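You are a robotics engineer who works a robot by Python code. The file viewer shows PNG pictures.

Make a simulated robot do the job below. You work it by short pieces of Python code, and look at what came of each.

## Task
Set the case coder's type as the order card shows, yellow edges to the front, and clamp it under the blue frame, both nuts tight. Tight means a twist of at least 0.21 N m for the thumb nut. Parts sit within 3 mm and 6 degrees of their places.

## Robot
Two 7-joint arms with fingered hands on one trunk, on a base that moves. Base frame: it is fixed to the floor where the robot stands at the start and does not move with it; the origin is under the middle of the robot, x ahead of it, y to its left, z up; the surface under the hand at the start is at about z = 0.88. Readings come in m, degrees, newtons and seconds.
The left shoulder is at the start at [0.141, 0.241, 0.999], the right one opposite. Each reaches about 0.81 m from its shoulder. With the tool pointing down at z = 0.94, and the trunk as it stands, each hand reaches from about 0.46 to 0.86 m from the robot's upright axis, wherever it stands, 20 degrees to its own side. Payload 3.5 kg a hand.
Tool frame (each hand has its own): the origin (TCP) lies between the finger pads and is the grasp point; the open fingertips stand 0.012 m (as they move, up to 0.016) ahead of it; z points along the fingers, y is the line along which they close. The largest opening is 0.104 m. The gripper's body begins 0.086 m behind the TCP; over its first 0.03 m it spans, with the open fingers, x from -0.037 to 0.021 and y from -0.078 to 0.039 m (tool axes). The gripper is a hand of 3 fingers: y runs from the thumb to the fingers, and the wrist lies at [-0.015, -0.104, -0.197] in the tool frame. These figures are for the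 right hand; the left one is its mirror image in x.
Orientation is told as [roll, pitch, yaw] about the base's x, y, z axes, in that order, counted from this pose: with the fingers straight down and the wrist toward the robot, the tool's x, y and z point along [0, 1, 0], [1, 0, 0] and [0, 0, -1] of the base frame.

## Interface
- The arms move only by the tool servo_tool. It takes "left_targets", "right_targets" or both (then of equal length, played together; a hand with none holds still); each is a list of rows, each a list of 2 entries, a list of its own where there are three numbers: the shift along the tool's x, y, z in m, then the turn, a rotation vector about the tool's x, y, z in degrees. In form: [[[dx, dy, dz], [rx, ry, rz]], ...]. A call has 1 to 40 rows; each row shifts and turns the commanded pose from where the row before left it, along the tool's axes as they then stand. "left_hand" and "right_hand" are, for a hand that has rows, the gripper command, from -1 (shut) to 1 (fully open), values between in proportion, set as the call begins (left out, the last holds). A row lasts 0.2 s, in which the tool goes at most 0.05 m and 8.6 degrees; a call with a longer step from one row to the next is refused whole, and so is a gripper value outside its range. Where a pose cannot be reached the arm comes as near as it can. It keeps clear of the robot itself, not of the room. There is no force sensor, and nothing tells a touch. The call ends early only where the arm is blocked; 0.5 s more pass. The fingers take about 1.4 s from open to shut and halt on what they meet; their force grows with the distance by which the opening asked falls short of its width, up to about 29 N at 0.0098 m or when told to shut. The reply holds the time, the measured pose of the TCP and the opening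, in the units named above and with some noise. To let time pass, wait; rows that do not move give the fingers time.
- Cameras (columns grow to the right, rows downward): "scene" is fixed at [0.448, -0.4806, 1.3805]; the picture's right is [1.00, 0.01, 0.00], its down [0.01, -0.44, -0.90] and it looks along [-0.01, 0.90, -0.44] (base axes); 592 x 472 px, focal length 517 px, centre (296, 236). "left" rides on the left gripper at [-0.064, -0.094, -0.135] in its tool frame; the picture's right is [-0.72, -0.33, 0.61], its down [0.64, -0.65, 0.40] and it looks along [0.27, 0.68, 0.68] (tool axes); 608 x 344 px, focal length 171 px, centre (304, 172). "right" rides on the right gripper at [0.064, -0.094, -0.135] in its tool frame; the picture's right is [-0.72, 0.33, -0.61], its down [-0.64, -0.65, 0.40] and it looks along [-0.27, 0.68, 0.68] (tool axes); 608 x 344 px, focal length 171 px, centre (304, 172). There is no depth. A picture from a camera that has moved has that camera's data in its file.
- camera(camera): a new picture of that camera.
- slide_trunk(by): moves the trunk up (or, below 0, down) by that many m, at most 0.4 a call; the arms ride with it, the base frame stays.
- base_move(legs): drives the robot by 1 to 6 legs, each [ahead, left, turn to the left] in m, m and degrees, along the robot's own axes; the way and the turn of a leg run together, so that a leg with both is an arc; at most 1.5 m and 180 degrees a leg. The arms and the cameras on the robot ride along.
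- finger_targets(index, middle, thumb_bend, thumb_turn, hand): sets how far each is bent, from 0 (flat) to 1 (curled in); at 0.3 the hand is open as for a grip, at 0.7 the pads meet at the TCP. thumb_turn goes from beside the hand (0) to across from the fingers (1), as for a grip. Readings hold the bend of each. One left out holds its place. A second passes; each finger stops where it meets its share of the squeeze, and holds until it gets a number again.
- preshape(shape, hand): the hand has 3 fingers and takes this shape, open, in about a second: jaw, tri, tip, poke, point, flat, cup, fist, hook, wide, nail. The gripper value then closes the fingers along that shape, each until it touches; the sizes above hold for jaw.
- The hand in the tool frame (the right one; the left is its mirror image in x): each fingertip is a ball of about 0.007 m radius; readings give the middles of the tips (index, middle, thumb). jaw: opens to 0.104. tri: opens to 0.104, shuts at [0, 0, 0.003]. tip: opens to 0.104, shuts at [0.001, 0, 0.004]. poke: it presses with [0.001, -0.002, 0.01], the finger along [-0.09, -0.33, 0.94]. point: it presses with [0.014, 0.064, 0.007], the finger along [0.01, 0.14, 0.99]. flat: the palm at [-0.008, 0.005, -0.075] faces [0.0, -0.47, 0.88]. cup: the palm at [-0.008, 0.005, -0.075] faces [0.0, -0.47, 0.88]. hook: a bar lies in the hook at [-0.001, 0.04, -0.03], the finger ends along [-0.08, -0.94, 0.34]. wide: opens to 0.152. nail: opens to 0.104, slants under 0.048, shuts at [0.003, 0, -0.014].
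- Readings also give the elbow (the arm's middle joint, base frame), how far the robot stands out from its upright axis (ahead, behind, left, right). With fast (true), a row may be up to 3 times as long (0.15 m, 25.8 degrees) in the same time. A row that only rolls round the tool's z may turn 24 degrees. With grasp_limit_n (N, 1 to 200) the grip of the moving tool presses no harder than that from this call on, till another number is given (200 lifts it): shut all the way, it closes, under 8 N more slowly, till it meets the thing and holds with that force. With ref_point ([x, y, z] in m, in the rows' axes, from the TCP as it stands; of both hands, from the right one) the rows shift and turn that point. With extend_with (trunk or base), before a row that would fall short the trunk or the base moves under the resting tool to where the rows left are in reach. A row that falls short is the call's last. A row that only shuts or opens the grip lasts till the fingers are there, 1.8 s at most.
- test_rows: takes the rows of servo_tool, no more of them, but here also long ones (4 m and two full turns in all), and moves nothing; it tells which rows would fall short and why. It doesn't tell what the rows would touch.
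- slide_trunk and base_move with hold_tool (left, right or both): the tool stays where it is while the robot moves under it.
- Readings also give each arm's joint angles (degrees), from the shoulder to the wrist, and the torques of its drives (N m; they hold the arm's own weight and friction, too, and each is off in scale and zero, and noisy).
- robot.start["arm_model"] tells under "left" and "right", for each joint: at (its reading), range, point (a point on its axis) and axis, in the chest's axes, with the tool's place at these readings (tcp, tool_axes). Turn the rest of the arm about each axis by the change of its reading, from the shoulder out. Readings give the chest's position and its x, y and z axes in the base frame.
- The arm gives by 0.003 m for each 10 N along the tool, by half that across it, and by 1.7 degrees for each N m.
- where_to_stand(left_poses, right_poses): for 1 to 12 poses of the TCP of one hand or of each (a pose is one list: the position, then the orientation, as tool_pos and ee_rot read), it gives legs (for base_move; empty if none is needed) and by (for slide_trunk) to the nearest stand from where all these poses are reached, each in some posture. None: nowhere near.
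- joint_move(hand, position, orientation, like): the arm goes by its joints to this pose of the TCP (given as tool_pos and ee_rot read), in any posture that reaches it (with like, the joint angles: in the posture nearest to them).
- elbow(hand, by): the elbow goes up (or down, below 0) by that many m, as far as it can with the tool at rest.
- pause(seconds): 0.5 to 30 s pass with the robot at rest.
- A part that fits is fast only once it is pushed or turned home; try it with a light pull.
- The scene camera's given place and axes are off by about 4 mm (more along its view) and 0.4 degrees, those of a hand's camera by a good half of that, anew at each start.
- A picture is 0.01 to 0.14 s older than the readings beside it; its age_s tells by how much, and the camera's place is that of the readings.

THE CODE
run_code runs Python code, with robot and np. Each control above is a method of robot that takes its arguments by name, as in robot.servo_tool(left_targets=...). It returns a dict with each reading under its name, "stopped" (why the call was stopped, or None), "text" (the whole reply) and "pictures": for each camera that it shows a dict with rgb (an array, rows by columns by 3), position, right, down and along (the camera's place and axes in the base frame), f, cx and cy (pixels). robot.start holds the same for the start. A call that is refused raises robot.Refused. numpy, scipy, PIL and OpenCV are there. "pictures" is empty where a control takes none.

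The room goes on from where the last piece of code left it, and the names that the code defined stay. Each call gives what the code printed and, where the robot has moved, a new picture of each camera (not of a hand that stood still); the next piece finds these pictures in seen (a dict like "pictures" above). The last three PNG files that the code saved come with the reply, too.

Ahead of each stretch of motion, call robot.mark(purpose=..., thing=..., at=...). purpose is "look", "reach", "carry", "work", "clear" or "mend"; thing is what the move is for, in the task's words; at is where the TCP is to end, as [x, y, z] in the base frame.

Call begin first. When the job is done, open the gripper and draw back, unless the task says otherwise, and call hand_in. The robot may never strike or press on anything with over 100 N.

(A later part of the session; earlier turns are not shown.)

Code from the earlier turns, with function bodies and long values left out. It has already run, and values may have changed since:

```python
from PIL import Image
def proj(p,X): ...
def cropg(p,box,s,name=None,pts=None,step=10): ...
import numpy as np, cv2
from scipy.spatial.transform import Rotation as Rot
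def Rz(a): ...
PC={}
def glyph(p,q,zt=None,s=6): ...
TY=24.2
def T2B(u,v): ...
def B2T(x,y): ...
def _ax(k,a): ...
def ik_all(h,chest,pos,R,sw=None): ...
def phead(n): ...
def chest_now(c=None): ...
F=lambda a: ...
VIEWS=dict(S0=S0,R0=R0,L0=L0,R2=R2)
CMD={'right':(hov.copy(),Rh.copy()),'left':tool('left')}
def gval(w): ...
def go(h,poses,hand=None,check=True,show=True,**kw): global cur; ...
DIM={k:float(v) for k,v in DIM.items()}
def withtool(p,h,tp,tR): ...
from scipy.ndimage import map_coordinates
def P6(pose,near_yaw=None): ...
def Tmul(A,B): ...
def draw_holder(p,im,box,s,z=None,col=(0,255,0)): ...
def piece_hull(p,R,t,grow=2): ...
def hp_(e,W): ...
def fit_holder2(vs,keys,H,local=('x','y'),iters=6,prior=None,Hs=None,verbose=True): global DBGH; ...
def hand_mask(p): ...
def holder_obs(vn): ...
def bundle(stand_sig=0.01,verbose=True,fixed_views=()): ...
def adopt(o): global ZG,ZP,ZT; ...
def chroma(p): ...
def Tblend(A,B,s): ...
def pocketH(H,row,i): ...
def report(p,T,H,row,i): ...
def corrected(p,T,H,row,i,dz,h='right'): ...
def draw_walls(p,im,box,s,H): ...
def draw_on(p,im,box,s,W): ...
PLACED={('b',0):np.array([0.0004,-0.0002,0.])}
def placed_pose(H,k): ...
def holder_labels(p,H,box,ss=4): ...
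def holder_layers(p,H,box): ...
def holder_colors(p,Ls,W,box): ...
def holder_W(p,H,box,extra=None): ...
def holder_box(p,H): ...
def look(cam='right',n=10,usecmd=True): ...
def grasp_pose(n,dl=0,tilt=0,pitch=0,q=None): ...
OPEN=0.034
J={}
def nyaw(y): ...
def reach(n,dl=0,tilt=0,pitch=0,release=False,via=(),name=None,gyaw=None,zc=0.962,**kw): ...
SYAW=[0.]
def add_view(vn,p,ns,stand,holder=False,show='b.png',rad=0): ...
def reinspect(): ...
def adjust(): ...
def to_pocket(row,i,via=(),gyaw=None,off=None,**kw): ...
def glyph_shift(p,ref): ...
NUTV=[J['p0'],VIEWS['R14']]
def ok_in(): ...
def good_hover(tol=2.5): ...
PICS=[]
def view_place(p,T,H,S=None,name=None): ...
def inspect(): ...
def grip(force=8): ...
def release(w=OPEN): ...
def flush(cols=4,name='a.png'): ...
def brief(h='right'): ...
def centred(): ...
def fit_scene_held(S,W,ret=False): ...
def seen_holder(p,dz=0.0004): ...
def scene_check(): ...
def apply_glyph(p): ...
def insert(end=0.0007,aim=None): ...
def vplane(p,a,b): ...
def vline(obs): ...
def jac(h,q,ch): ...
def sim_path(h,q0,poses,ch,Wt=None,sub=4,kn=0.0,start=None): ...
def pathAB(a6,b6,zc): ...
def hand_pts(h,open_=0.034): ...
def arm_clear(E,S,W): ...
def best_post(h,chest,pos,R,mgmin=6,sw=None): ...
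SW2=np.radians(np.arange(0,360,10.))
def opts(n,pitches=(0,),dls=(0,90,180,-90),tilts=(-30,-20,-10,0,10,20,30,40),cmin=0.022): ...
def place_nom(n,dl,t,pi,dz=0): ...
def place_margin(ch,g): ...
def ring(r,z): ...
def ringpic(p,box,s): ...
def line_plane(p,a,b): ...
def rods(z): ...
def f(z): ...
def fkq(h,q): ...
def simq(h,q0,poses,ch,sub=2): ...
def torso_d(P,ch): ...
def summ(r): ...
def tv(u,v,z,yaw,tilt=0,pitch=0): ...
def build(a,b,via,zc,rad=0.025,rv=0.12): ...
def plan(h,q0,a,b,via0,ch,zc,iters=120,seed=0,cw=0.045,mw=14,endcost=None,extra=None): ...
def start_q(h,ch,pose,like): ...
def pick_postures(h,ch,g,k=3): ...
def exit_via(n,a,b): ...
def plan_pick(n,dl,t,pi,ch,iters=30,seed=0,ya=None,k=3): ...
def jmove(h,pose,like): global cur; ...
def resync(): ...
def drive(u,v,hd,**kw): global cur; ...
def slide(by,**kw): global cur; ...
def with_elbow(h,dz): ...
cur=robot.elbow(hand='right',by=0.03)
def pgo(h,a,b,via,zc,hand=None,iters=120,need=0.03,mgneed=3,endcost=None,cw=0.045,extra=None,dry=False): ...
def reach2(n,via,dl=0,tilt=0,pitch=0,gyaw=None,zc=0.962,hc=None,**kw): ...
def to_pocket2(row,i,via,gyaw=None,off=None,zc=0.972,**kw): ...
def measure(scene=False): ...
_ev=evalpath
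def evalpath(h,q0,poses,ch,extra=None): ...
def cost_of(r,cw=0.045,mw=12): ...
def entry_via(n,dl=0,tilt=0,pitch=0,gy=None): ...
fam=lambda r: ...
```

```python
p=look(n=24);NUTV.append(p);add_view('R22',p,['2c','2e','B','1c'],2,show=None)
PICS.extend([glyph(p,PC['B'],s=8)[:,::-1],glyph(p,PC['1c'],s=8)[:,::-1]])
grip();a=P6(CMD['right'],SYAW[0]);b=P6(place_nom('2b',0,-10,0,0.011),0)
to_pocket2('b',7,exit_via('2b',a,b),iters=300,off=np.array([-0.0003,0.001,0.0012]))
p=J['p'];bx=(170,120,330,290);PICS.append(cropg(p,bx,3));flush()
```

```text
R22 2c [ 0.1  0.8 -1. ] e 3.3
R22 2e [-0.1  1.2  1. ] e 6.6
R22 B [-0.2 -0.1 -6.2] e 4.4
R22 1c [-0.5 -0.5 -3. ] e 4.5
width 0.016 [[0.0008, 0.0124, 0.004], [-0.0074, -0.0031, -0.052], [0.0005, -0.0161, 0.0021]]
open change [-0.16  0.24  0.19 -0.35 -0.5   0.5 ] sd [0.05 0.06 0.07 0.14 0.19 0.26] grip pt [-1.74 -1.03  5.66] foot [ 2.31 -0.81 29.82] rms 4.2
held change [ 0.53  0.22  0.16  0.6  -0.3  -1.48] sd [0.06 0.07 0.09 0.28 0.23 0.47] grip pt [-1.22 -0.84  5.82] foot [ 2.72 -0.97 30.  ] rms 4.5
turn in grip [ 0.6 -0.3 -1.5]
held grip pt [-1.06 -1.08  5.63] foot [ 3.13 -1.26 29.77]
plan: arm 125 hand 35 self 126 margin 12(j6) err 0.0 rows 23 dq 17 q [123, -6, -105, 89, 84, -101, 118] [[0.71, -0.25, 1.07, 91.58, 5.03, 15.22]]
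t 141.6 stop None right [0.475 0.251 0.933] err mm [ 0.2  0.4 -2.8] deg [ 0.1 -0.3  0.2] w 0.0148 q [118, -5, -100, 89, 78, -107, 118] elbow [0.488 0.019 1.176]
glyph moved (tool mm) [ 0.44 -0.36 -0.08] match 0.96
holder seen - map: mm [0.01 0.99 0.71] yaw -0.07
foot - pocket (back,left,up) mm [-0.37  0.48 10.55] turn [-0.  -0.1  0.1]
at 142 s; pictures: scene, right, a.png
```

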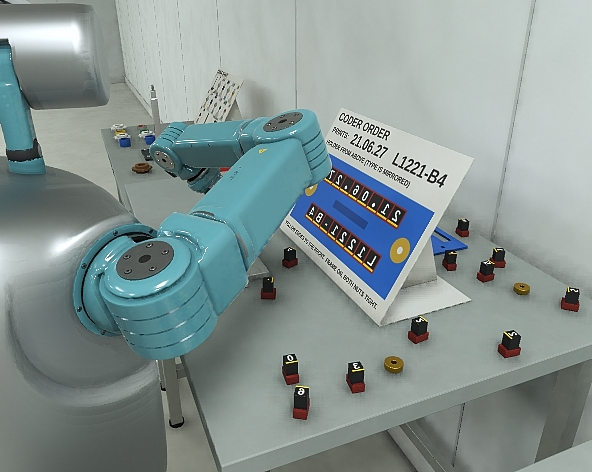

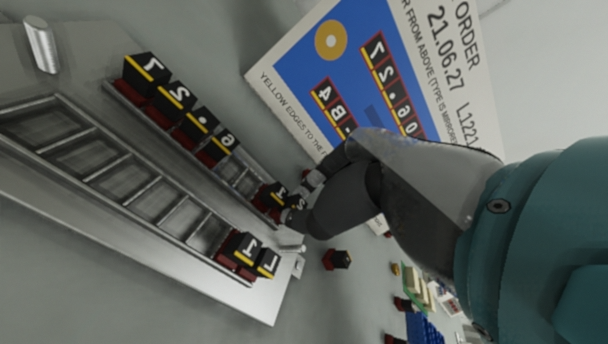

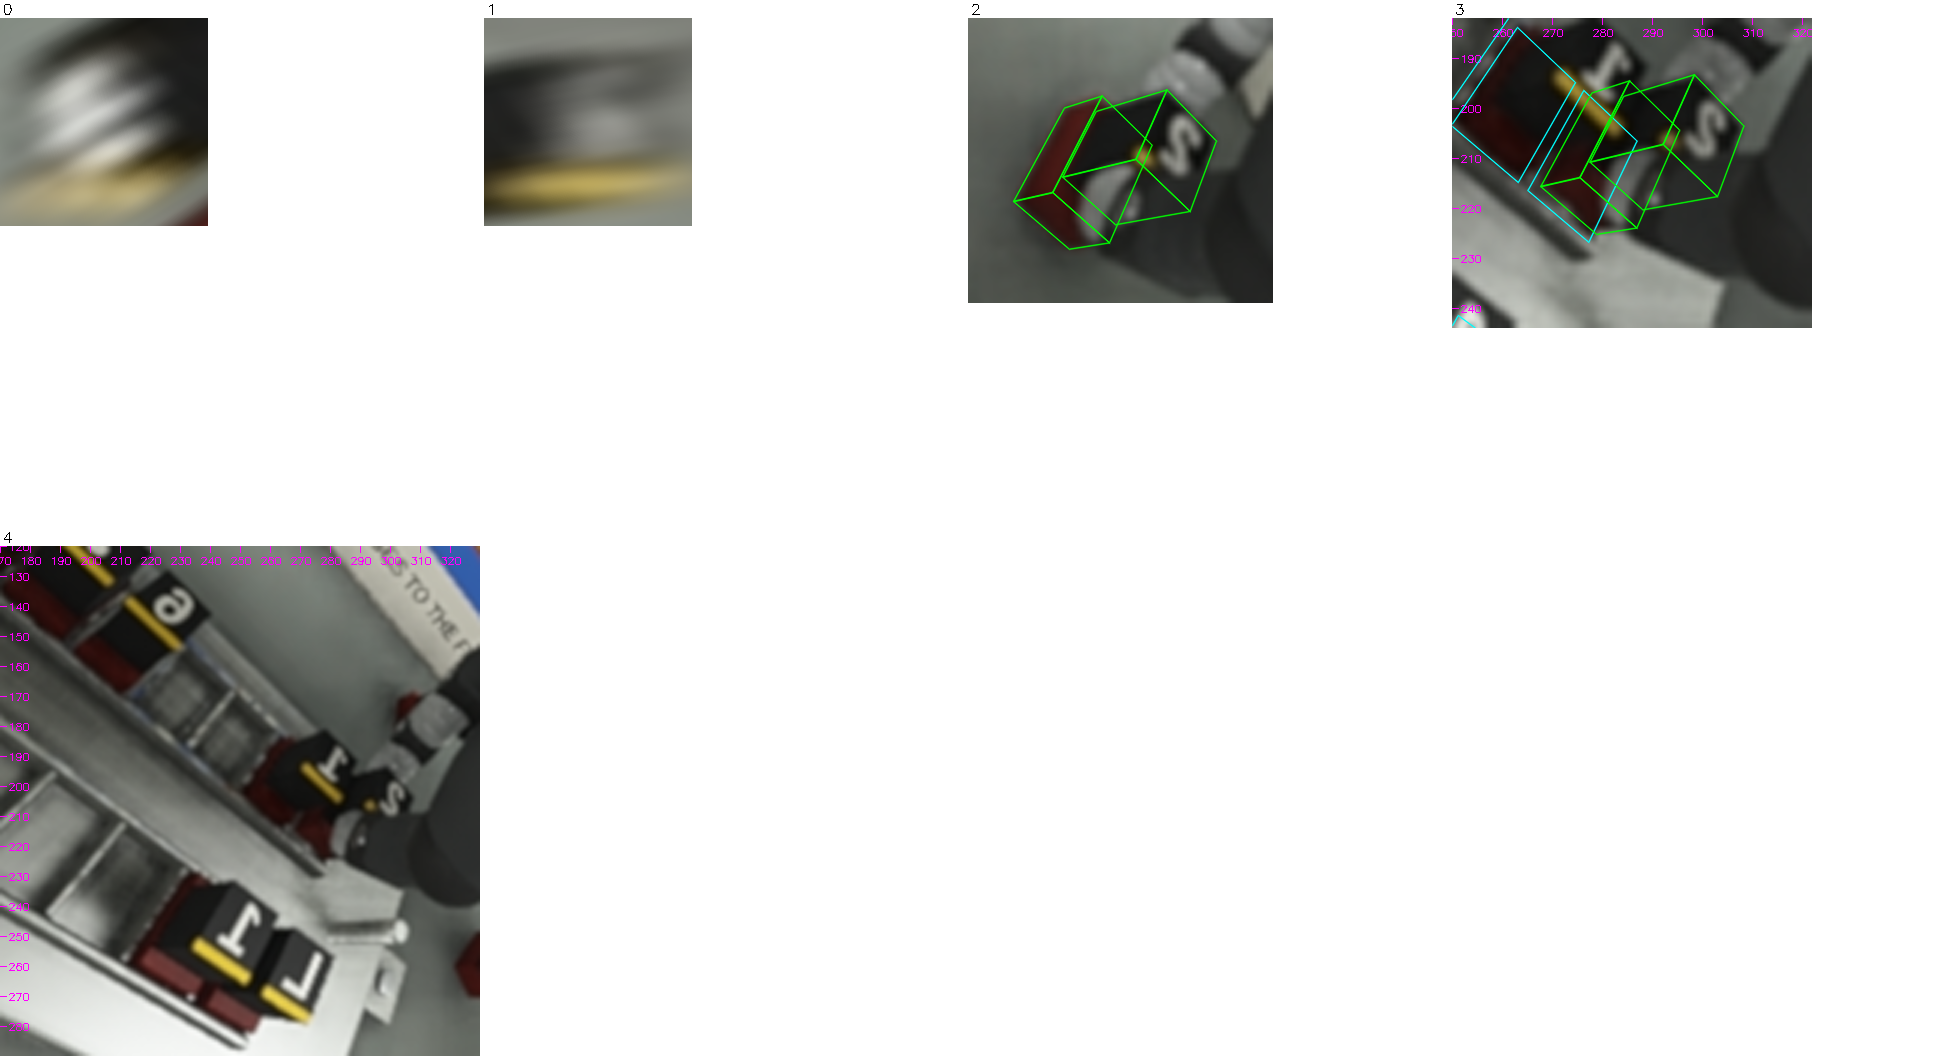

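```python
def flush(cols=4,name='a.png'):
    if not PICS: return
    rows=[[]];w=0
    for im in PICS:
        if w+im.shape[1]>1400 and rows[-1]: rows.append([]);w=0
        rows[-1].append(im);w+=im.shape[1]+4
    Wd=max(sum(i.shape[1]+4 for i in r) for r in rows);out=np.full((sum(max(i.shape[0] for i in r)+4 for r in rows),Wd,3),255,np.uint8);y=0
    for r in rows:
        x=0
        for i in r: out[y:y+i.shape[0],x:x+i.shape[1]]=i;x+=i.shape[1]+4
        y+=max(i.shape[0] for i in r)+4
    Image.fromarray(out).save(name);PICS.clear()
def yellow_line(p,H,keys):
    """where each placed piece's yellow edge is seen, in the holder's frame, if it lies at the seated height (mm off the pocket's middle)"""
    I=p['rgb'].astype(float);Y=np.clip((I[...,0]+I[...,1])/2-I[...,2]-25,0,None)*(I[...,1]>0.7*I[...,0]);out={}
    for k in keys:
        c=pocketH(H,*k);a=np.arange(-.007,.00701,.0002);b=np.arange(-.0108,.01081,.0002);A,B=np.meshgrid(a,b,indexing='ij')
        P=np.stack([A-0.0077,B,np.full_like(A,DIM['H']+.0003)],-1)@Rz(H['yaw']).T+c;uv=proj(p,P)
        w=map_coordinates(Y,[uv[...,1]-.5,uv[...,0]-.5],order=1);w=np.clip(w/max(w.max(),1e-6)-0.35,0,.35)
        if w.sum()<1: continue
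        ma,mb=(w*A).sum()/w.sum(),(w*B).sum()/w.sum();sl=(w*(A-ma)*(B-mb)).sum()/(w*(B-mb)**2).sum();ln=np.sqrt(12*(w*(B-mb)**2).sum()/w.sum())
        out[k]=(round(ma*1e3,1),round(mb*1e3,1),round(-np.degrees(np.arctan(sl)),1),round(ln*1e3,1))
    return out
p,H=J['p'],J['H'];print(yellow_line(p,H,list(PLACED)))
bx=(205,222,295,292);im=cropg(p,bx,7);PICS.append(im.copy())
for k in[('f',6),('f',7)]: draw_on(p,im,bx,7,(pocketH(H,*k),Rz(H['yaw'])))
PICS.append(im);flush()
```

```text
{('b', 0): (np.float64(1.0), np.float64(0.9), np.float64(-0.3), np.float64(16.3)), ('b', 1): (np.float64(1.2), np.float64(0.9), np.float64(0.9), np.float64(16.5)), ('b', 2): (np.float64(1.1), np.float64(1.3), np.float64(-0.8), np.float64(16.2)), ('b', 3): (np.float64(1.0), np.float64(0.5), np.float64(0.4), np.float64(15.8)), ('f', 7): (np.float64(-0.1), np.float64(-0.2), np.float64(0.9), np.float64(14.9)), ('b', 6): (np.float64(0.9), np.float64(-0.5), np.float64(0.9), np.float64(15.7)), ('f', 6): (np.float64(0.0), np.float64(-0.2), np.float64(-0.5), np.float64(16.5))}
at 142 s; pictures: a.png
```

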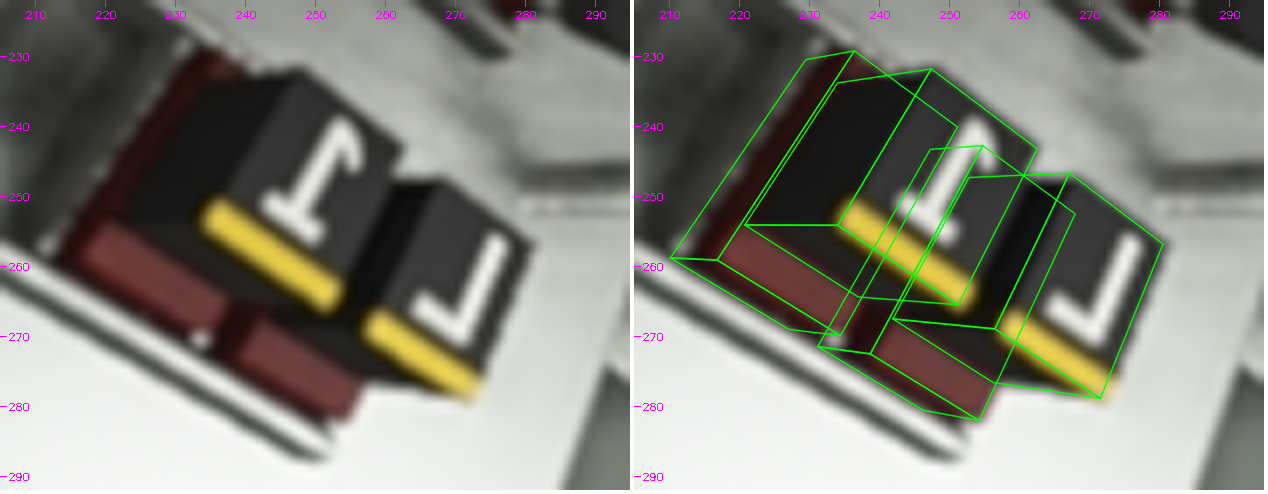

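```python
insert(0.0004,aim=[0.0002,-0.0002,0])
if ok_in(): release(0.032)
for k in PLACED: PLACED[k]=np.array([0.0007 if k[0]=='b' else 0.0003,-0.0001,0])
flush()
def two_leg(n,dl,t,pi,iters=200,gy=None,seed=0):
    ch=chest_now();gy=nyaw(phead(n)+dl) if gy is None else gy;a=P6(CMD['right'],SYAW[0]);b=P6(grasp_pose(n,dl,t,pi),gy);pl=P6(place_nom(n,dl,t,pi,0.011),dl)
    v1,c1,r1=plan('right',cur['right_joint angles'],a,b,entry_via(n,dl,t,pi,gy),ch,0.962,iters,seed,endcost=fam)
    v2,c2,r2=plan('right',r1['q'],b,pl,exit_via(n,b,pl),ch,0.972,iters,seed)
    print(n,dl,t,pi,round(c1),summ(r1),'\n      ',round(c2),summ(r2));return v1,v2
V={t:two_leg('2c',0,t,0,150) for t in(0,10,20)}
```

```text
t 142.9 stop None right [0.476 0.25  0.924] err mm [ 0.5  0.2 -1.3] deg [ 0.1 -0.4  0.3] w 0.0148 q [115, -4, -99, 89, 75, -108, 118] elbow [0.49  0.021 1.162]
holder seen - map: mm [0.08 1.02 0.34] yaw -0.18
foot - pocket (back,left,up) mm [ 0.21 -0.41  1.09] turn [ 0.  -0.   0.1]
glyph shift since hover [ 0.99  0.1  -0.1 ]
released: glyph shift [ 0.98  0.3  -0.5 ] top off pocket middle mm [ 1.78 -1.34]
2c 0 0 0 32 arm 116 hand 45 self 119 margin 3(j6) err 0.0 rows 18 dq 10 q [113, 82, -100, 108, 58, -74, 68] 
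       21 arm 119 hand 48 self 79 margin 11(j6) err 0.0 rows 21 dq 9 q [120, -11, -100, 90, 79, -101, 129]
2c 0 10 0 31 arm 125 hand 47 self 120 margin 4(j6) err 0.0 rows 19 dq 10 q [114, 88, -101, 109, 61, -64, 68] 
       18 arm 126 hand 50 self 85 margin 11(j4) err 0.0 rows 20 dq 8 q [118, -6, -99, 100, 71, -98, 138]
2c 0 20 0 29 arm 120 hand 46 self 119 margin 4(j6) err 0.0 rows 18 dq 11 q [111, 92, -101, 108, 66, -53, 67] 
       19 arm 121 hand 51 self 71 margin 12(j4) err 0.0 rows 21 dq 8 q [117, -1, -99, 109, 64, -95, 148]
at 145 s; pictures: scene, right, a.png
```

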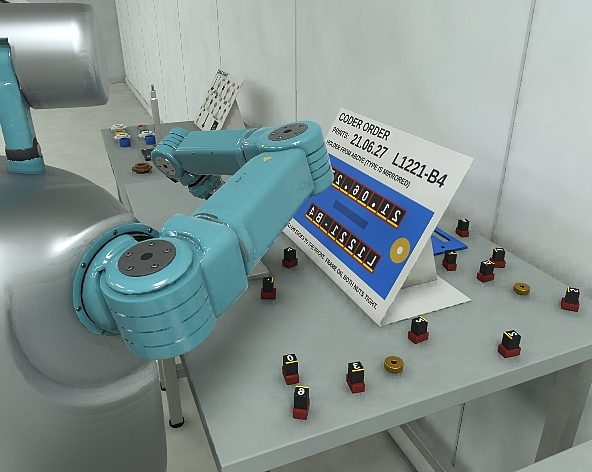

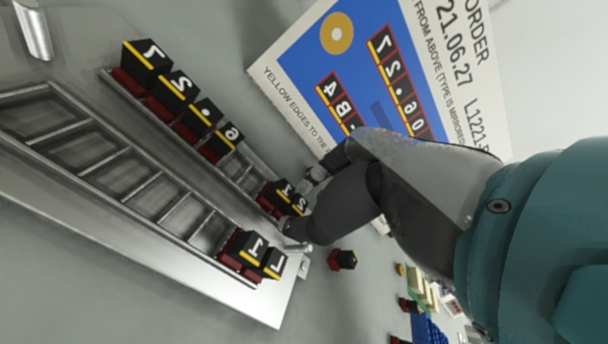

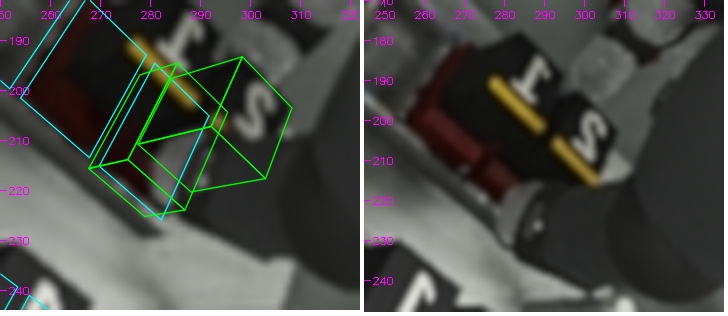

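```python
def release(w=OPEN):
    robot.mark(purpose='clear',thing=J['name'],at=F(CMD['right'][0]))
    go('right',[CMD['right']],hand=gval(w),check=False,show=False)
    p=look(n=12);H=J['H'];p=withtool(p,'right',J['p']['tp'],J['p']['tR']);k=(J['row'],J['i'])
    PLACED[k]=np.array([0.0007 if k[0]=='b' else 0.0003,-0.0001,0]);J['prel']=p
    print('released: glyph shift',glyph_shift(p,J['p']),'yellow edge',{a:[float(x) for x in b] for a,b in yellow_line(p,H,[k]).items()});PICS.append(cropg(p,(245,170,335,248),4))
reach2('2c',V[0][0],iters=60,endcost=fam,mgneed=2)
if centred():
    grip();to_pocket2('f',5,V[0][1],iters=150,off=np.array([-0.0003,0.0012,0.001]))
flush()
```

```text
plan: arm 116 hand 45 self 119 margin 3(j6) err 0.0 rows 18 dq 10 q [113, 82, -100, 108, 58, -74, 68] [[0.56, -0.09, 0.94, -10.18, 0.46, 6.78]]
t 148.5 stop None right [ 0.754 -0.174  0.913] err mm [ 0.6 -0.8  1.2] deg [-0.2 -0.2 -0. ] w 0.0335 q [127, 82, -116, 108, 59, -72, 69] elbow [ 0.467 -0.391  1.117]
piece 2c seen - map [-0.2 -0.1  0. ] | off grip point [ 0.4 -0.3  0.1] yaw 0.1 e 5.7
width 0.0113 [[0.0008, 0.0121, 0.0048], [-0.009, -0.0024, -0.0508], [-0.0001, -0.0157, 0.0028]]
open change [-0.1   0.33  0.27 -0.41 -0.03  0.52] sd [0.04 0.06 0.06 0.16 0.16 0.19] grip pt [ 0.47 -1.27  5.35] foot [ 0.48 -1.1  29.85] rms 6.2
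held change [ 0.05 -0.85  0.25 -0.15 -0.1  -0.57] sd [0.05 0.07 0.09 0.18 0.21 0.32] grip pt [ 0.53 -1.83  5.6 ] foot [ 0.49 -1.59 30.09] rms 6.8
turn in grip [-0.1 -0.1 -0.6]
held grip pt [ 0.63 -2.15  5.32] foot [ 0.62 -2.12 29.82]
plan: arm 119 hand 48 self 94 margin 11(j2) err 0.0 rows 21 dq 8 q [123, -12, -103, 89, 82, -97, 129] [[0.66, -0.17, 1.06, -5.02, -0.51, -1.73]]
t 154.7 stop None right [0.42  0.293 0.933] err mm [-1.2 -0.3 -2.6] deg [ 0.1 -0.4  0.1] w 0.0102 q [117, -11, -98, 90, 76, -104, 128] elbow [0.464 0.046 1.17 ]
glyph moved (tool mm) [ 0.75  0.18 -0.  ] match 0.98
holder seen - map: mm [-0.67  1.46  0.88] yaw 0.01
foot - pocket (back,left,up) mm [ 0.25  0.35 10.29] turn [-0.  -0.1  0. ]
at 155 s; pictures: scene, right, a.png
```

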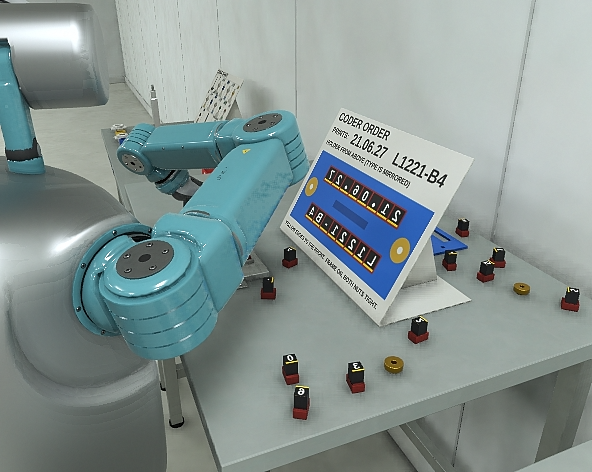

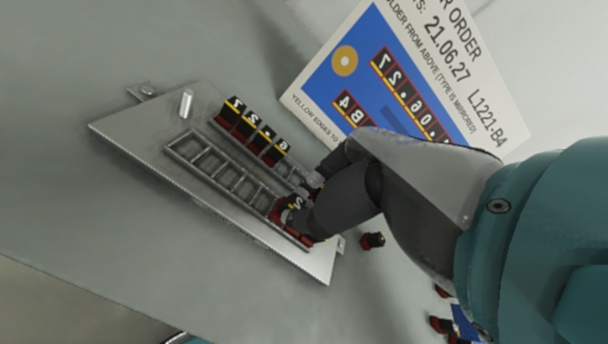

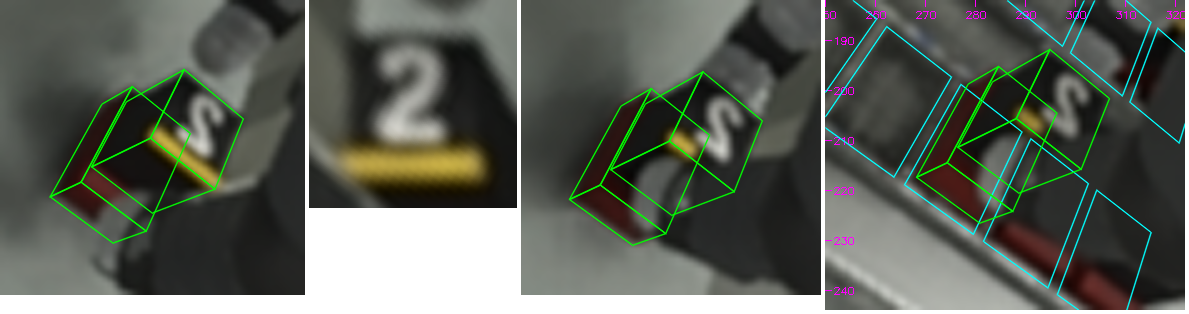

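```python
insert(0.0004,aim=[0.0,-0.0001,0])
if ok_in(): release(0.032)
flush()
o=bundle(stand_sig=1.0,verbose=False);print(o[0]['right'],o[1],o[2],o[6]);
for n in['B','1c','.b']: PC[n][:2]=o[3][n]
PC['B'][2]-=3;PC['1c'][2]-=1.5
print({n:(B2T(*PC[n][:2]).round(3).tolist(),round(phead(n))) for n in['.b','B','1c']})
def chest_of(u,v,hd,by):
    th=np.interp(by,[-0.1,0,0.05,0.1,0.2,0.3,0.4,0.5,0.7],[28,19.86,16.2,12.7,7.3,3.6,1.29,0,0])
    Rb=Rz(TY+hd);x,y=T2B(u,v)
    return np.array([x,y,1.0065+by])+Rb@[0.362*np.sin(np.radians(th)),0,0],Rb@_ax('y',np.radians(th))
OPT={n:opts(n,(-12,-8,-4,0),tilts=(-30,-20,-10,0,10,20,30)) for n in['B','1c','.b']}
for u,v,hd in [(0.058,-0.007,30),(0.07,0.005,45),(0.09,0.04,35),(0.09,0.04,45),(0.105,0.06,35),(0.105,0.06,45),(0.105,0.06,55)]:
    ch=chest_of(u,v,hd,0.1);s=''
    for n,L in OPT.items():
        s+=' | '+n
        for pi0 in(0,-4,-8,-12):
            b=max([(min(c,best_post('right',ch,*g,sw=SW2)[0]),dl,t) for c,dl,t,pi,g in L if pi==pi0] or [(-1,0,0)])
            s+=' %d/%d/%d'%(max(-9,1000*b[0]),b[1],b[2])
    print((u,v,hd),s)
```

```text
t 156.0 stop None right [0.421 0.292 0.924] err mm [ 0.2  0.1 -1.5] deg [ 0.1 -0.6  0.1] w 0.0101 q [116, -11, -98, 90, 75, -104, 129] elbow [0.461 0.049 1.164]
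holder seen - map: mm [-1.14  1.13  0.53] yaw -0.23
foot - pocket (back,left,up) mm [0.63 0.16 1.26] turn [ 0.  -0.1  0.2]
glyph shift since hover [0.99 0.3  0.  ]
released: glyph shift [ 0.98  1.3  -0.5 ] yellow edge {('f', 5): [2.9, -1.2, 0.8, 15.4]}
[ 1.0731  1.6865  1.3656  0.0265 -0.0239  0.0555] 0.8830637975267073 [[-0.5955  0.3724 -0.5276]
 [ 0.6303  0.4321 -0.0928]] [275.2709 479.9349  23.2194 900.7879   0.1416]
{'.b': ([0.842, 0.079], 73), 'B': ([0.874, 0.014], 176), '1c': ([0.933, 0.047], -27)}
(0.058, -0.007, 30)  | B 25/-90/-20 37/-90/-20 50/-90/-20 63/-90/-20 | 1c -9/90/10 -9/90/10 0/90/-20 16/90/-20 | .b -9/180/0 -9/180/10 -9/180/10 -9/180/10
(0.07, 0.005, 45)  | B 40/-90/-10 50/-90/0 61/-90/0 71/-90/0 | 1c 6/90/-10 19/90/-10 31/90/-10 42/90/-10 | .b -9/180/0 10/0/20 27/0/20 30/0/20
(0.09, 0.04, 35)  | B 40/-90/-10 50/-90/0 61/-90/0 71/-90/0 | 1c 6/90/-10 19/90/-10 31/90/-10 42/90/-10 | .b -9/180/0 9/0/20 27/0/20 30/0/20
(0.09, 0.04, 45)  | B 47/-90/0 57/-90/0 68/-90/0 78/-90/0 | 1c 13/90/-10 24/90/-10 37/90/0 44/90/-10 | .b 12/0/20 25/0/20 31/0/20 36/0/30
(0.105, 0.06, 35)  | B 47/-90/0 59/-90/0 69/-90/0 78/-90/0 | 1c 13/90/-10 25/90/-10 37/90/0 46/90/-10 | .b 10/0/20 24/0/20 31/0/20 34/0/30
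(0.105, 0.06, 45)  | B 50/-90/0 61/-90/0 70/-90/0 78/-90/0 | 1c 20/90/0 32/90/0 40/90/0 46/90/-10 | .b 21/0/20 31/0/20 33/0/30 46/0/30
(0.105, 0.06, 55)  | B 44/-90/0 54/-90/0 64/-90/0 72/-90/0 | 1c 17/90/0 27/90/0 37/90/0 42/90/0 | .b 17/0/20 27/0/20 31/0/20 40/0/30
at 158 s; pictures: scene, right, a.png
```

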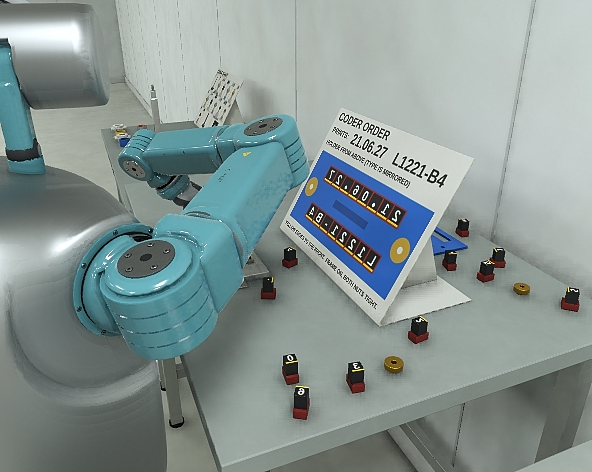

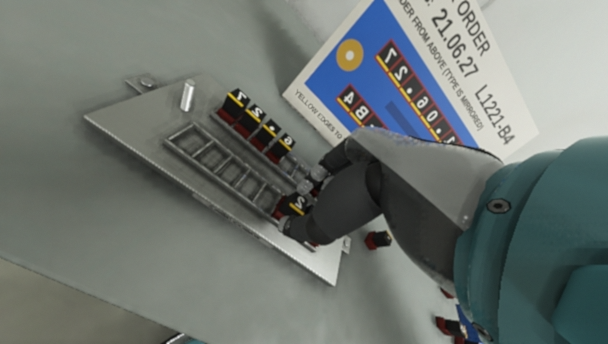

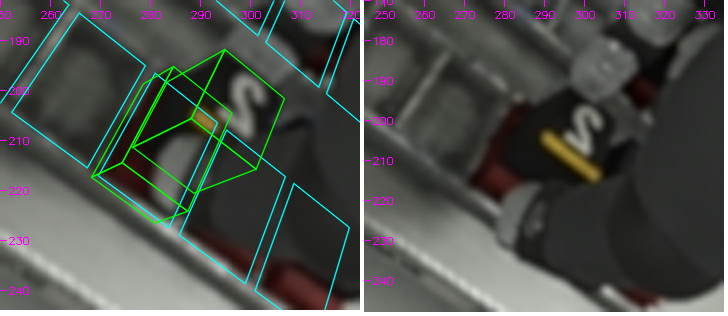

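```python
def yl(p,H,keys=None): return {'%s%d'%a:[float(x) for x in b] for a,b in yellow_line(p,H,keys or sorted(PLACED)).items()}
p=look(n=20);H=seen_holder(p);print(yl(p,H))
bx=(262,182,322,236);im=cropg(p,bx,8);PICS.append(im.copy());PICS.append(draw_walls(p,draw_on(p,im,bx,8,placed_pose(H,('f',5))),bx,8,H))
Lq=look('left',24,usecmd=False);PICS.append(cropg(Lq,(440,85,530,150),6));flush()
```

```text
holder seen - map: mm [-0.81  1.46  0.76] yaw -0.1
{'b0': [2.7, -0.1, -0.3, 16.1], 'b1': [2.7, -0.3, 0.8, 16.1], 'b2': [2.7, -0.1, 0.1, 15.2], 'b3': [2.5, -0.6, 0.2, 14.4], 'f5': [1.8, -0.8, 0.7, 15.3], 'f6': [3.3, 10.7, 61.8, 0.4]}
at 158 s; pictures: a.png
```

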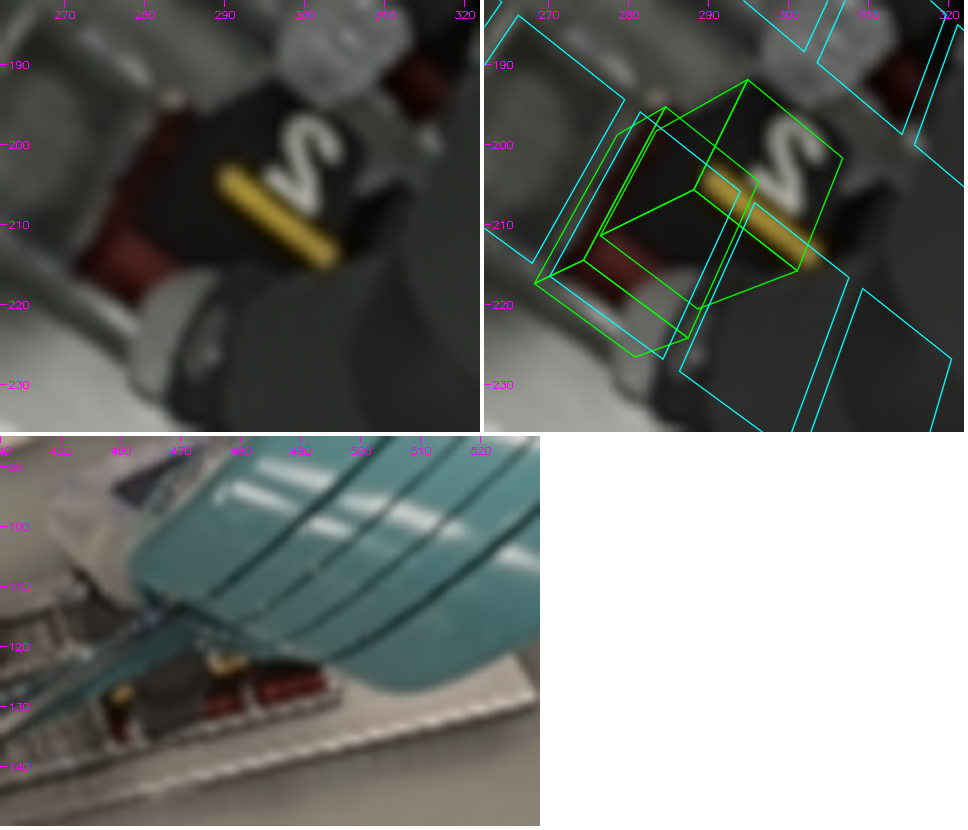

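```python
import inspect as _I
S=look('scene',6);Image.fromarray(np.uint8(np.clip(cv2.resize(S['rgb'],None,fx=2,fy=2,interpolation=cv2.INTER_CUBIC),0,255))).save('a.png')
p=look('right',6);Image.fromarray(np.uint8(np.clip(cv2.resize(p['rgb'],None,fx=2,fy=2,interpolation=cv2.INTER_CUBIC),0,255))).save('b.png')
q=VIEWS['R21'];Image.fromarray(np.uint8(np.clip(cv2.resize(q['rgb'],None,fx=2,fy=2,interpolation=cv2.INTER_CUBIC),0,255))).save('c.png')
print(list(VIEWS),len(NUTV))
print(cur['text'])
```

```text
['S0', 'R0', 'L0', 'R2', 'S1', 'R1', 'R3', 'R6', 'R7', 'R9', 'R13', 'R14', 'R15', 'R16', 'R20', 'R21', 'R22'] 4
clock: 157.7
left_tool_pos: [-0.066, 0.5069, 1.266]
left_ee_rot: [0.0, 0.1, 54.1]
left_width: 0.1032
left_shape: jaw
left_bend: [0.3, 0.3, 0.3, 0.97]
left_fingertips: [[-0.0053, 0.0584, 0.0028], [0.011, 0.0587, 0.0036], [0.0003, -0.0587, 0.0025]]
left_joint angles: [37.2, 120.0, 31.2, 101.0, 122.3, -99.0, 25.1]
left_joint torques: [2.21, 8.09, 2.94, -2.89, -0.21, 0.49, 0.04]
left_elbow: [-0.3157, 0.3443, 1.2586]
right_tool_pos: [0.2631, 0.4393, 0.9223]
right_ee_rot: [-0.1, -0.3, 22.9]
right_width: 0.0303
right_shape: tip
right_bend: [0.57, 0.93, 0.58, 1.0]
right_fingertips: [[-0.0005, 0.0221, 0.0046], [-0.0087, -0.004, -0.0484], [0.0001, -0.0243, 0.0018]]
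right_joint angles: [116.0, -11.1, -98.6, 89.7, 74.9, -103.5, 129.1]
right_joint torques: [12.16, 3.04, 5.78, -1.24, -0.41, -0.26, 0.05]
right_elbow: [0.4044, 0.2334, 1.167]
right joints allow a turn about the tool's z of: [40.0, -210.0]
trunk travel left (down, up): [-0.2, 0.554]
robot x, y, heading: [0.0558, 0.0178, 54.4]
stands out: [0.513, 0.24, 0.569, 0.302]
chest position: [0.1005, 0.0778, 1.107]
chest axes: [[0.5707, 0.7911, -0.2203], [-0.811, 0.5851, 0.0], [0.1289, 0.1786, 0.9754]]
at 158 s; pictures: a.png, b.png, c.png
```

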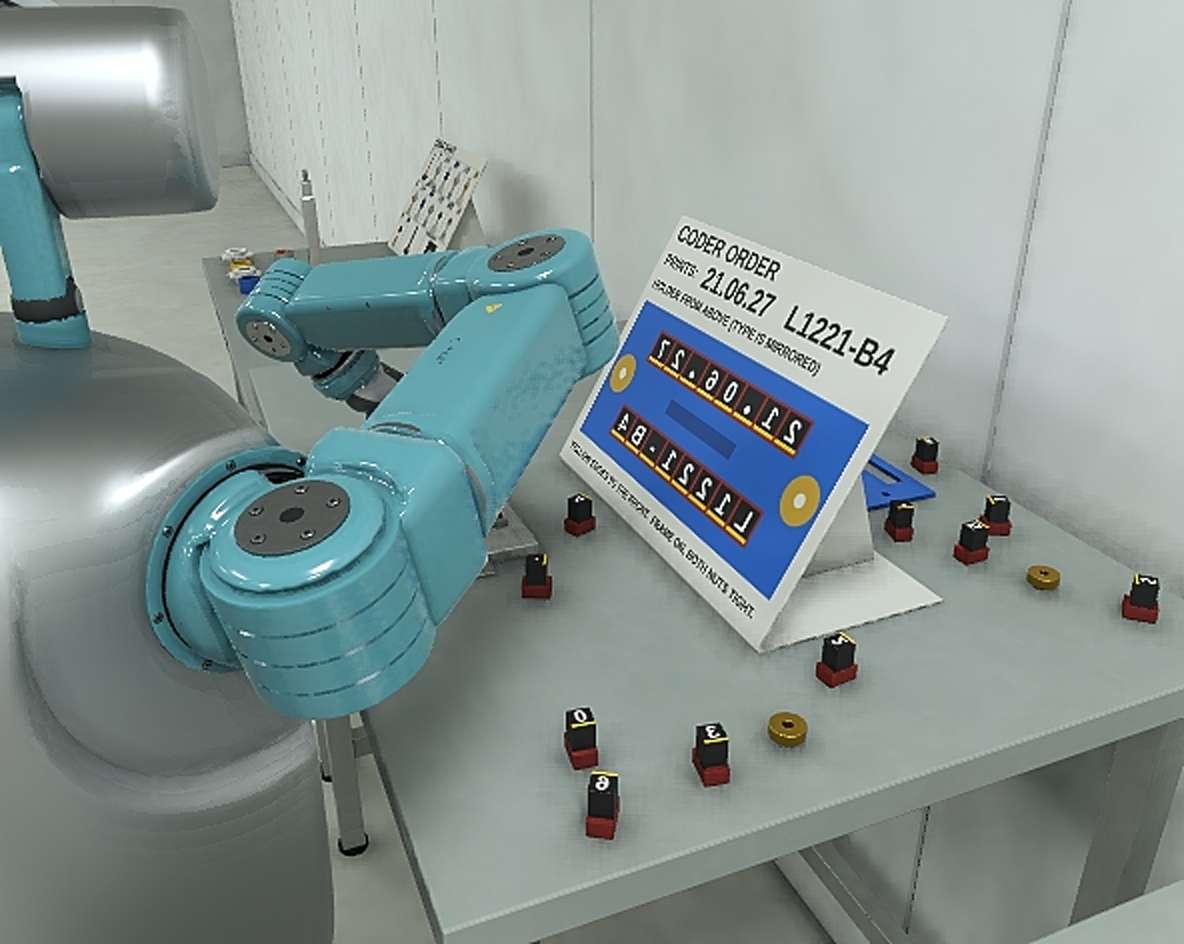

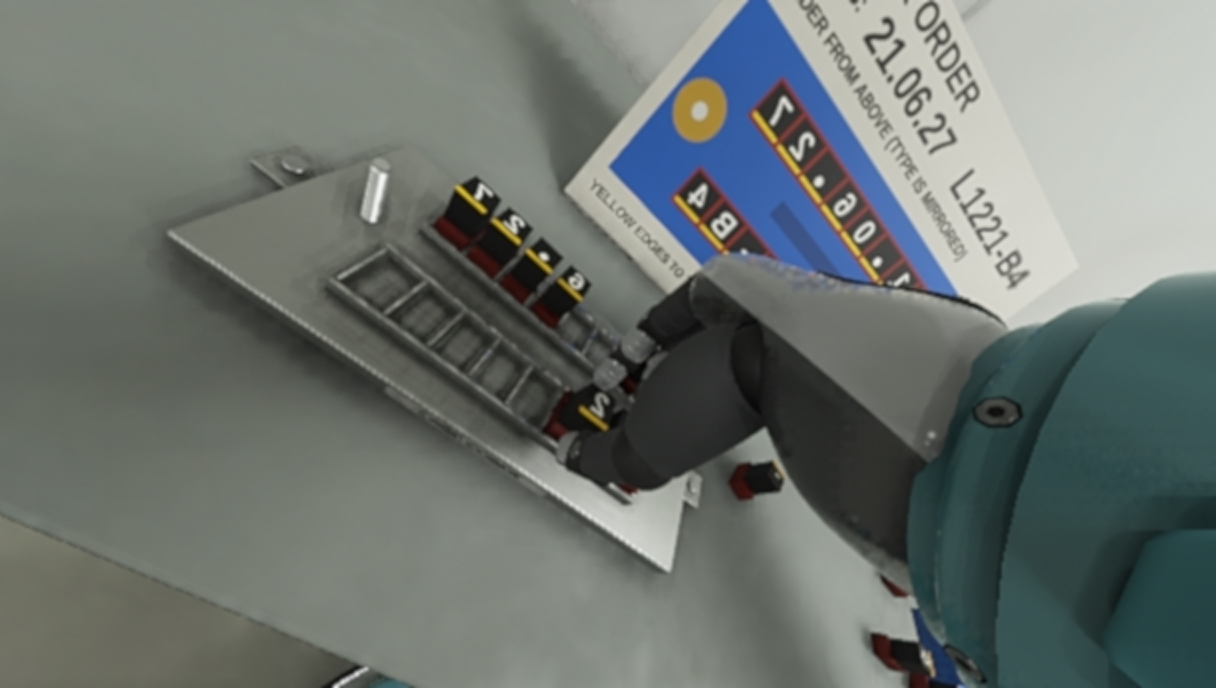

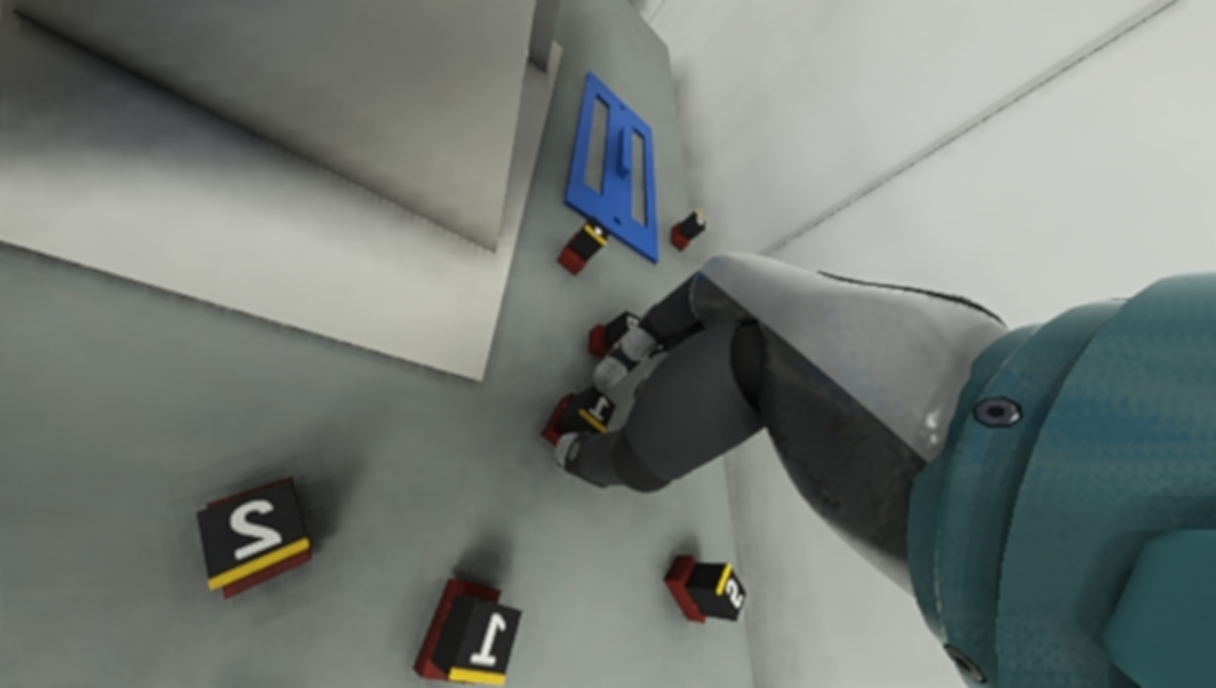

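```python
import itertools,time
print({k:(v['range']) for k,v in zip(range(7),robot.start['arm_model']['right']['joints'])} if 'joints' in robot.start['arm_model']['right'] else robot.start['arm_model']['right'])
def post_table(h,ch,g):
    r=ik_all(h,ch,*g,np.radians(np.arange(0,360,6.)))
    if r is None: return None
    Q,E,S,W,mg=r;c=arm_clear(E,S,W);ok=(Q[:,1]<95)&(Q[:,5]<0)&(c>0.03)
    if not ok.any(): return None
    i=np.argmax(np.where(ok,mg,-99));return mg[i],c[i],Q[i]
for n,dl,t,pi in [('B',-90,0,0),('1c',90,0,-6),('.b',0,20,-6)]:
    g=place_nom(n,dl,t,pi,0.005);print(n,dl)
    L=[]
    for u in (0.0,0.05,0.105):
        for v in (-0.05,0.06,0.17,0.28,0.39,0.5):
            for hd in (0,15,30,45):
                r=post_table('right',chest_of(u,v,hd,0.1),g)
                if r: L.append((r[0],u,v,hd,r[1],r[2]))
    for l in sorted(L,key=lambda l:-l[0])[:10]+[l for l in L if l[2]<0.1 and l[3]>=30]: print('  ',round(l[0]),l[1:4],round(l[4]*1e3),l[5].round().astype(int).tolist())
```

```text
{'at': [159.38, -12.4, -62.93, 41.3, 79.63, -115.17, 54.33], 'range': [[-66.0, 170.0], [-23.0, 147.0], [-147.0, 147.0], [2.0, 144.0], [-164.0, 164.0], [-115.0, 115.0], [-172.0, 172.0]], 'point': [[0.02, -0.1735, 0.0], [0.02, -0.2405, 0.0], [0.0511, -0.2211, 0.0827], [0.1096, -0.1508, 0.2751], [0.1208, -0.1, 0.353], [0.1081, 0.0393, 0.4806], [0.1541, 0.0392, 0.4506]], 'axis': [[0.0, -1.0, 0.0], [0.9359, 0.0, -0.3522], [0.344, 0.2148, 0.9141], [-0.7989, -0.4445, 0.4051], [-0.0671, 0.7353, 0.6744], [0.444, -0.5833, 0.6802], [0.8372, -0.0003, -0.5468]], 'slides': [False, False, False, False, False, False, False], 'tcp': [0.2733, 0.0543, 0.3306], 'tool_axes': [[0.0004, 1.0, 0.0], [0.9406, -0.0004, 0.3396], [0.3396, -0.0001, -0.9406]]}
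B -90
   23 (0.105, 0.28, 30) 191 [135, 2, -114, 111, 137, -91, -149]
   22 (0.105, 0.17, 45) 186 [134, 4, -120, 100, 141, -93, -149]
   21 (0.05, 0.28, 45) 191 [140, 25, -125, 123, 133, -90, -148]
   20 (0.105, 0.39, 15) 192 [132, 5, -108, 122, 129, -95, -150]
   18 (0.0, 0.28, 45) 208 [137, 32, -126, 118, 127, -97, -154]
   17 (0.05, 0.28, 30) 208 [131, 8, -115, 107, 130, -98, -155]
   17 (0.105, 0.28, 45) 200 [146, 14, -127, 127, 143, -79, -147]
   16 (0.05, 0.17, 45) 200 [130, 10, -120, 96, 134, -99, -154]
   13 (0.05, 0.39, 30) 233 [144, 21, -126, 131, 130, -87, -156]
   13 (0.105, 0.5, 0) 221 [128, 10, -105, 129, 119, -102, -158]
   -1 (0.0, 0.06, 45) 183 [117, -6, -116, 50, 122, -116, -173]
   4 (0.05, 0.06, 45) 209 [123, -10, -123, 57, 135, -109, -168]
   8 (0.105, 0.06, 45) 223 [127, -15, -124, 62, 143, -105, -163]
1c 90
   42 (0.0, -0.05, 45) 139 [111, 31, -99, 102, 72, -47, 36]
   37 (0.05, -0.05, 45) 129 [120, 25, -108, 107, 68, -43, 53]
   35 (0.0, 0.06, 30) 184 [120, 25, -108, 109, 79, -36, 34]
   33 (0.0, 0.28, 0) 219 [124, 22, -112, 111, 114, -28, -12]
   32 (0.105, -0.05, 45) 108 [123, 19, -110, 112, 63, -45, 67]
   32 (0.0, 0.17, 15) 220 [125, 22, -112, 112, 91, -28, 19]
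   30 (0.0, -0.05, 30) 126 [103, 7, -89, 81, 77, -50, 20]
   28 (0.05, 0.06, 30) 178 [129, 19, -116, 116, 69, -32, 55]
   28 (0.0, 0.06, 15) 122 [102, 5, -88, 90, 81, -50, 14]
   28 (0.05, -0.05, 30) 122 [103, 5, -88, 88, 69, -54, 31]
   30 (0.0, -0.05, 30) 126 [103, 7, -89, 81, 77, -50, 20]
   42 (0.0, -0.05, 45) 139 [111, 31, -99, 102, 72, -47, 36]
   35 (0.0, 0.06, 30) 184 [120, 25, -108, 109, 79, -36, 34]
   19 (0.0, 0.06, 45) 167 [132, 46, -122, 125, 68, -36, 49]
   28 (0.05, -0.05, 30) 122 [103, 5, -88, 88, 69, -54, 31]
   37 (0.05, -0.05, 45) 129 [120, 25, -108, 107, 68, -43, 53]
   28 (0.05, 0.06, 30) 178 [129, 19, -116, 116, 69, -32, 55]
   12 (0.05, 0.06, 45) 164 [140, 36, -129, 132, 57, -33, 72]
   24 (0.105, -0.05, 30) 98 [106, 1, -91, 94, 65, -54, 43]
   32 (0.105, -0.05, 45) 108 [123, 19, -110, 112, 63, -45, 67]
   23 (0.105, 0.06, 30) 202 [142, 8, -124, 121, 55, -25, 84]
   7 (0.105, 0.06, 45) 219 [154, 17, -139, 137, 36, -27, 111]
.b 0
   27 (0.0, 0.17, 0) 128 [104, 4, -92, 110, 44, -86, 118]
   26 (0.0, -0.05, 45) 190 [122, 20, -113, 110, 59, -89, 146]
   25 (0.0, 0.06, 30) 199 [122, 18, -110, 119, 56, -88, 145]
   24 (0.0, 0.06, 15) 150 [109, 1, -96, 102, 48, -89, 128]
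   24 (0.0, -0.05, 30) 169 [113, 1, -102, 91, 54, -88, 133]
   24 (0.05, 0.17, 0) 150 [108, 1, -95, 118, 47, -91, 129]
   20 (0.05, -0.05, 30) 168 [113, -3, -100, 95, 55, -94, 138]
   20 (0.05, 0.06, 15) 171 [113, -3, -99, 108, 52, -93, 137]
   20 (0.05, 0.06, 30) 162 [120, 12, -106, 123, 58, -95, 151]
   19 (0.05, -0.05, 45) 158 [121, 15, -109, 113, 62, -96, 152]
   24 (0.0, -0.05, 30) 169 [113, 1, -102, 91, 54, -88, 133]
   26 (0.0, -0.05, 45) 190 [122, 20, -113, 110, 59, -89, 146]
   25 (0.0, 0.06, 30) 199 [122, 18, -110, 119, 56, -88, 145]
   9 (0.0, 0.06, 45) 223 [140, 29, -131, 135, 61, -82, 160]
   20 (0.05, -0.05, 30) 168 [113, -3, -100, 95, 55, -94, 138]
   19 (0.05, -0.05, 45) 158 [121, 15, -109, 113, 62, -96, 152]
   20 (0.05, 0.06, 30) 162 [120, 12, -106, 123, 58, -95, 151]
   6 (0.05, 0.06, 45) 162 [131, 26, -118, 138, 63, -95, 165]
   14 (0.105, -0.05, 30) 142 [112, -9, -99, 98, 56, -101, 144]
   13 (0.105, -0.05, 45) 129 [119, 7, -106, 114, 65, -102, 159]
   12 (0.105, 0.06, 30) 128 [119, 4, -103, 126, 62, -103, 159]
   2 (0.105, 0.06, 45) 87 [117, 20, -102, 140, 65, -113, 170]
at 158 s; pictures: none, as the robot has not moved
```

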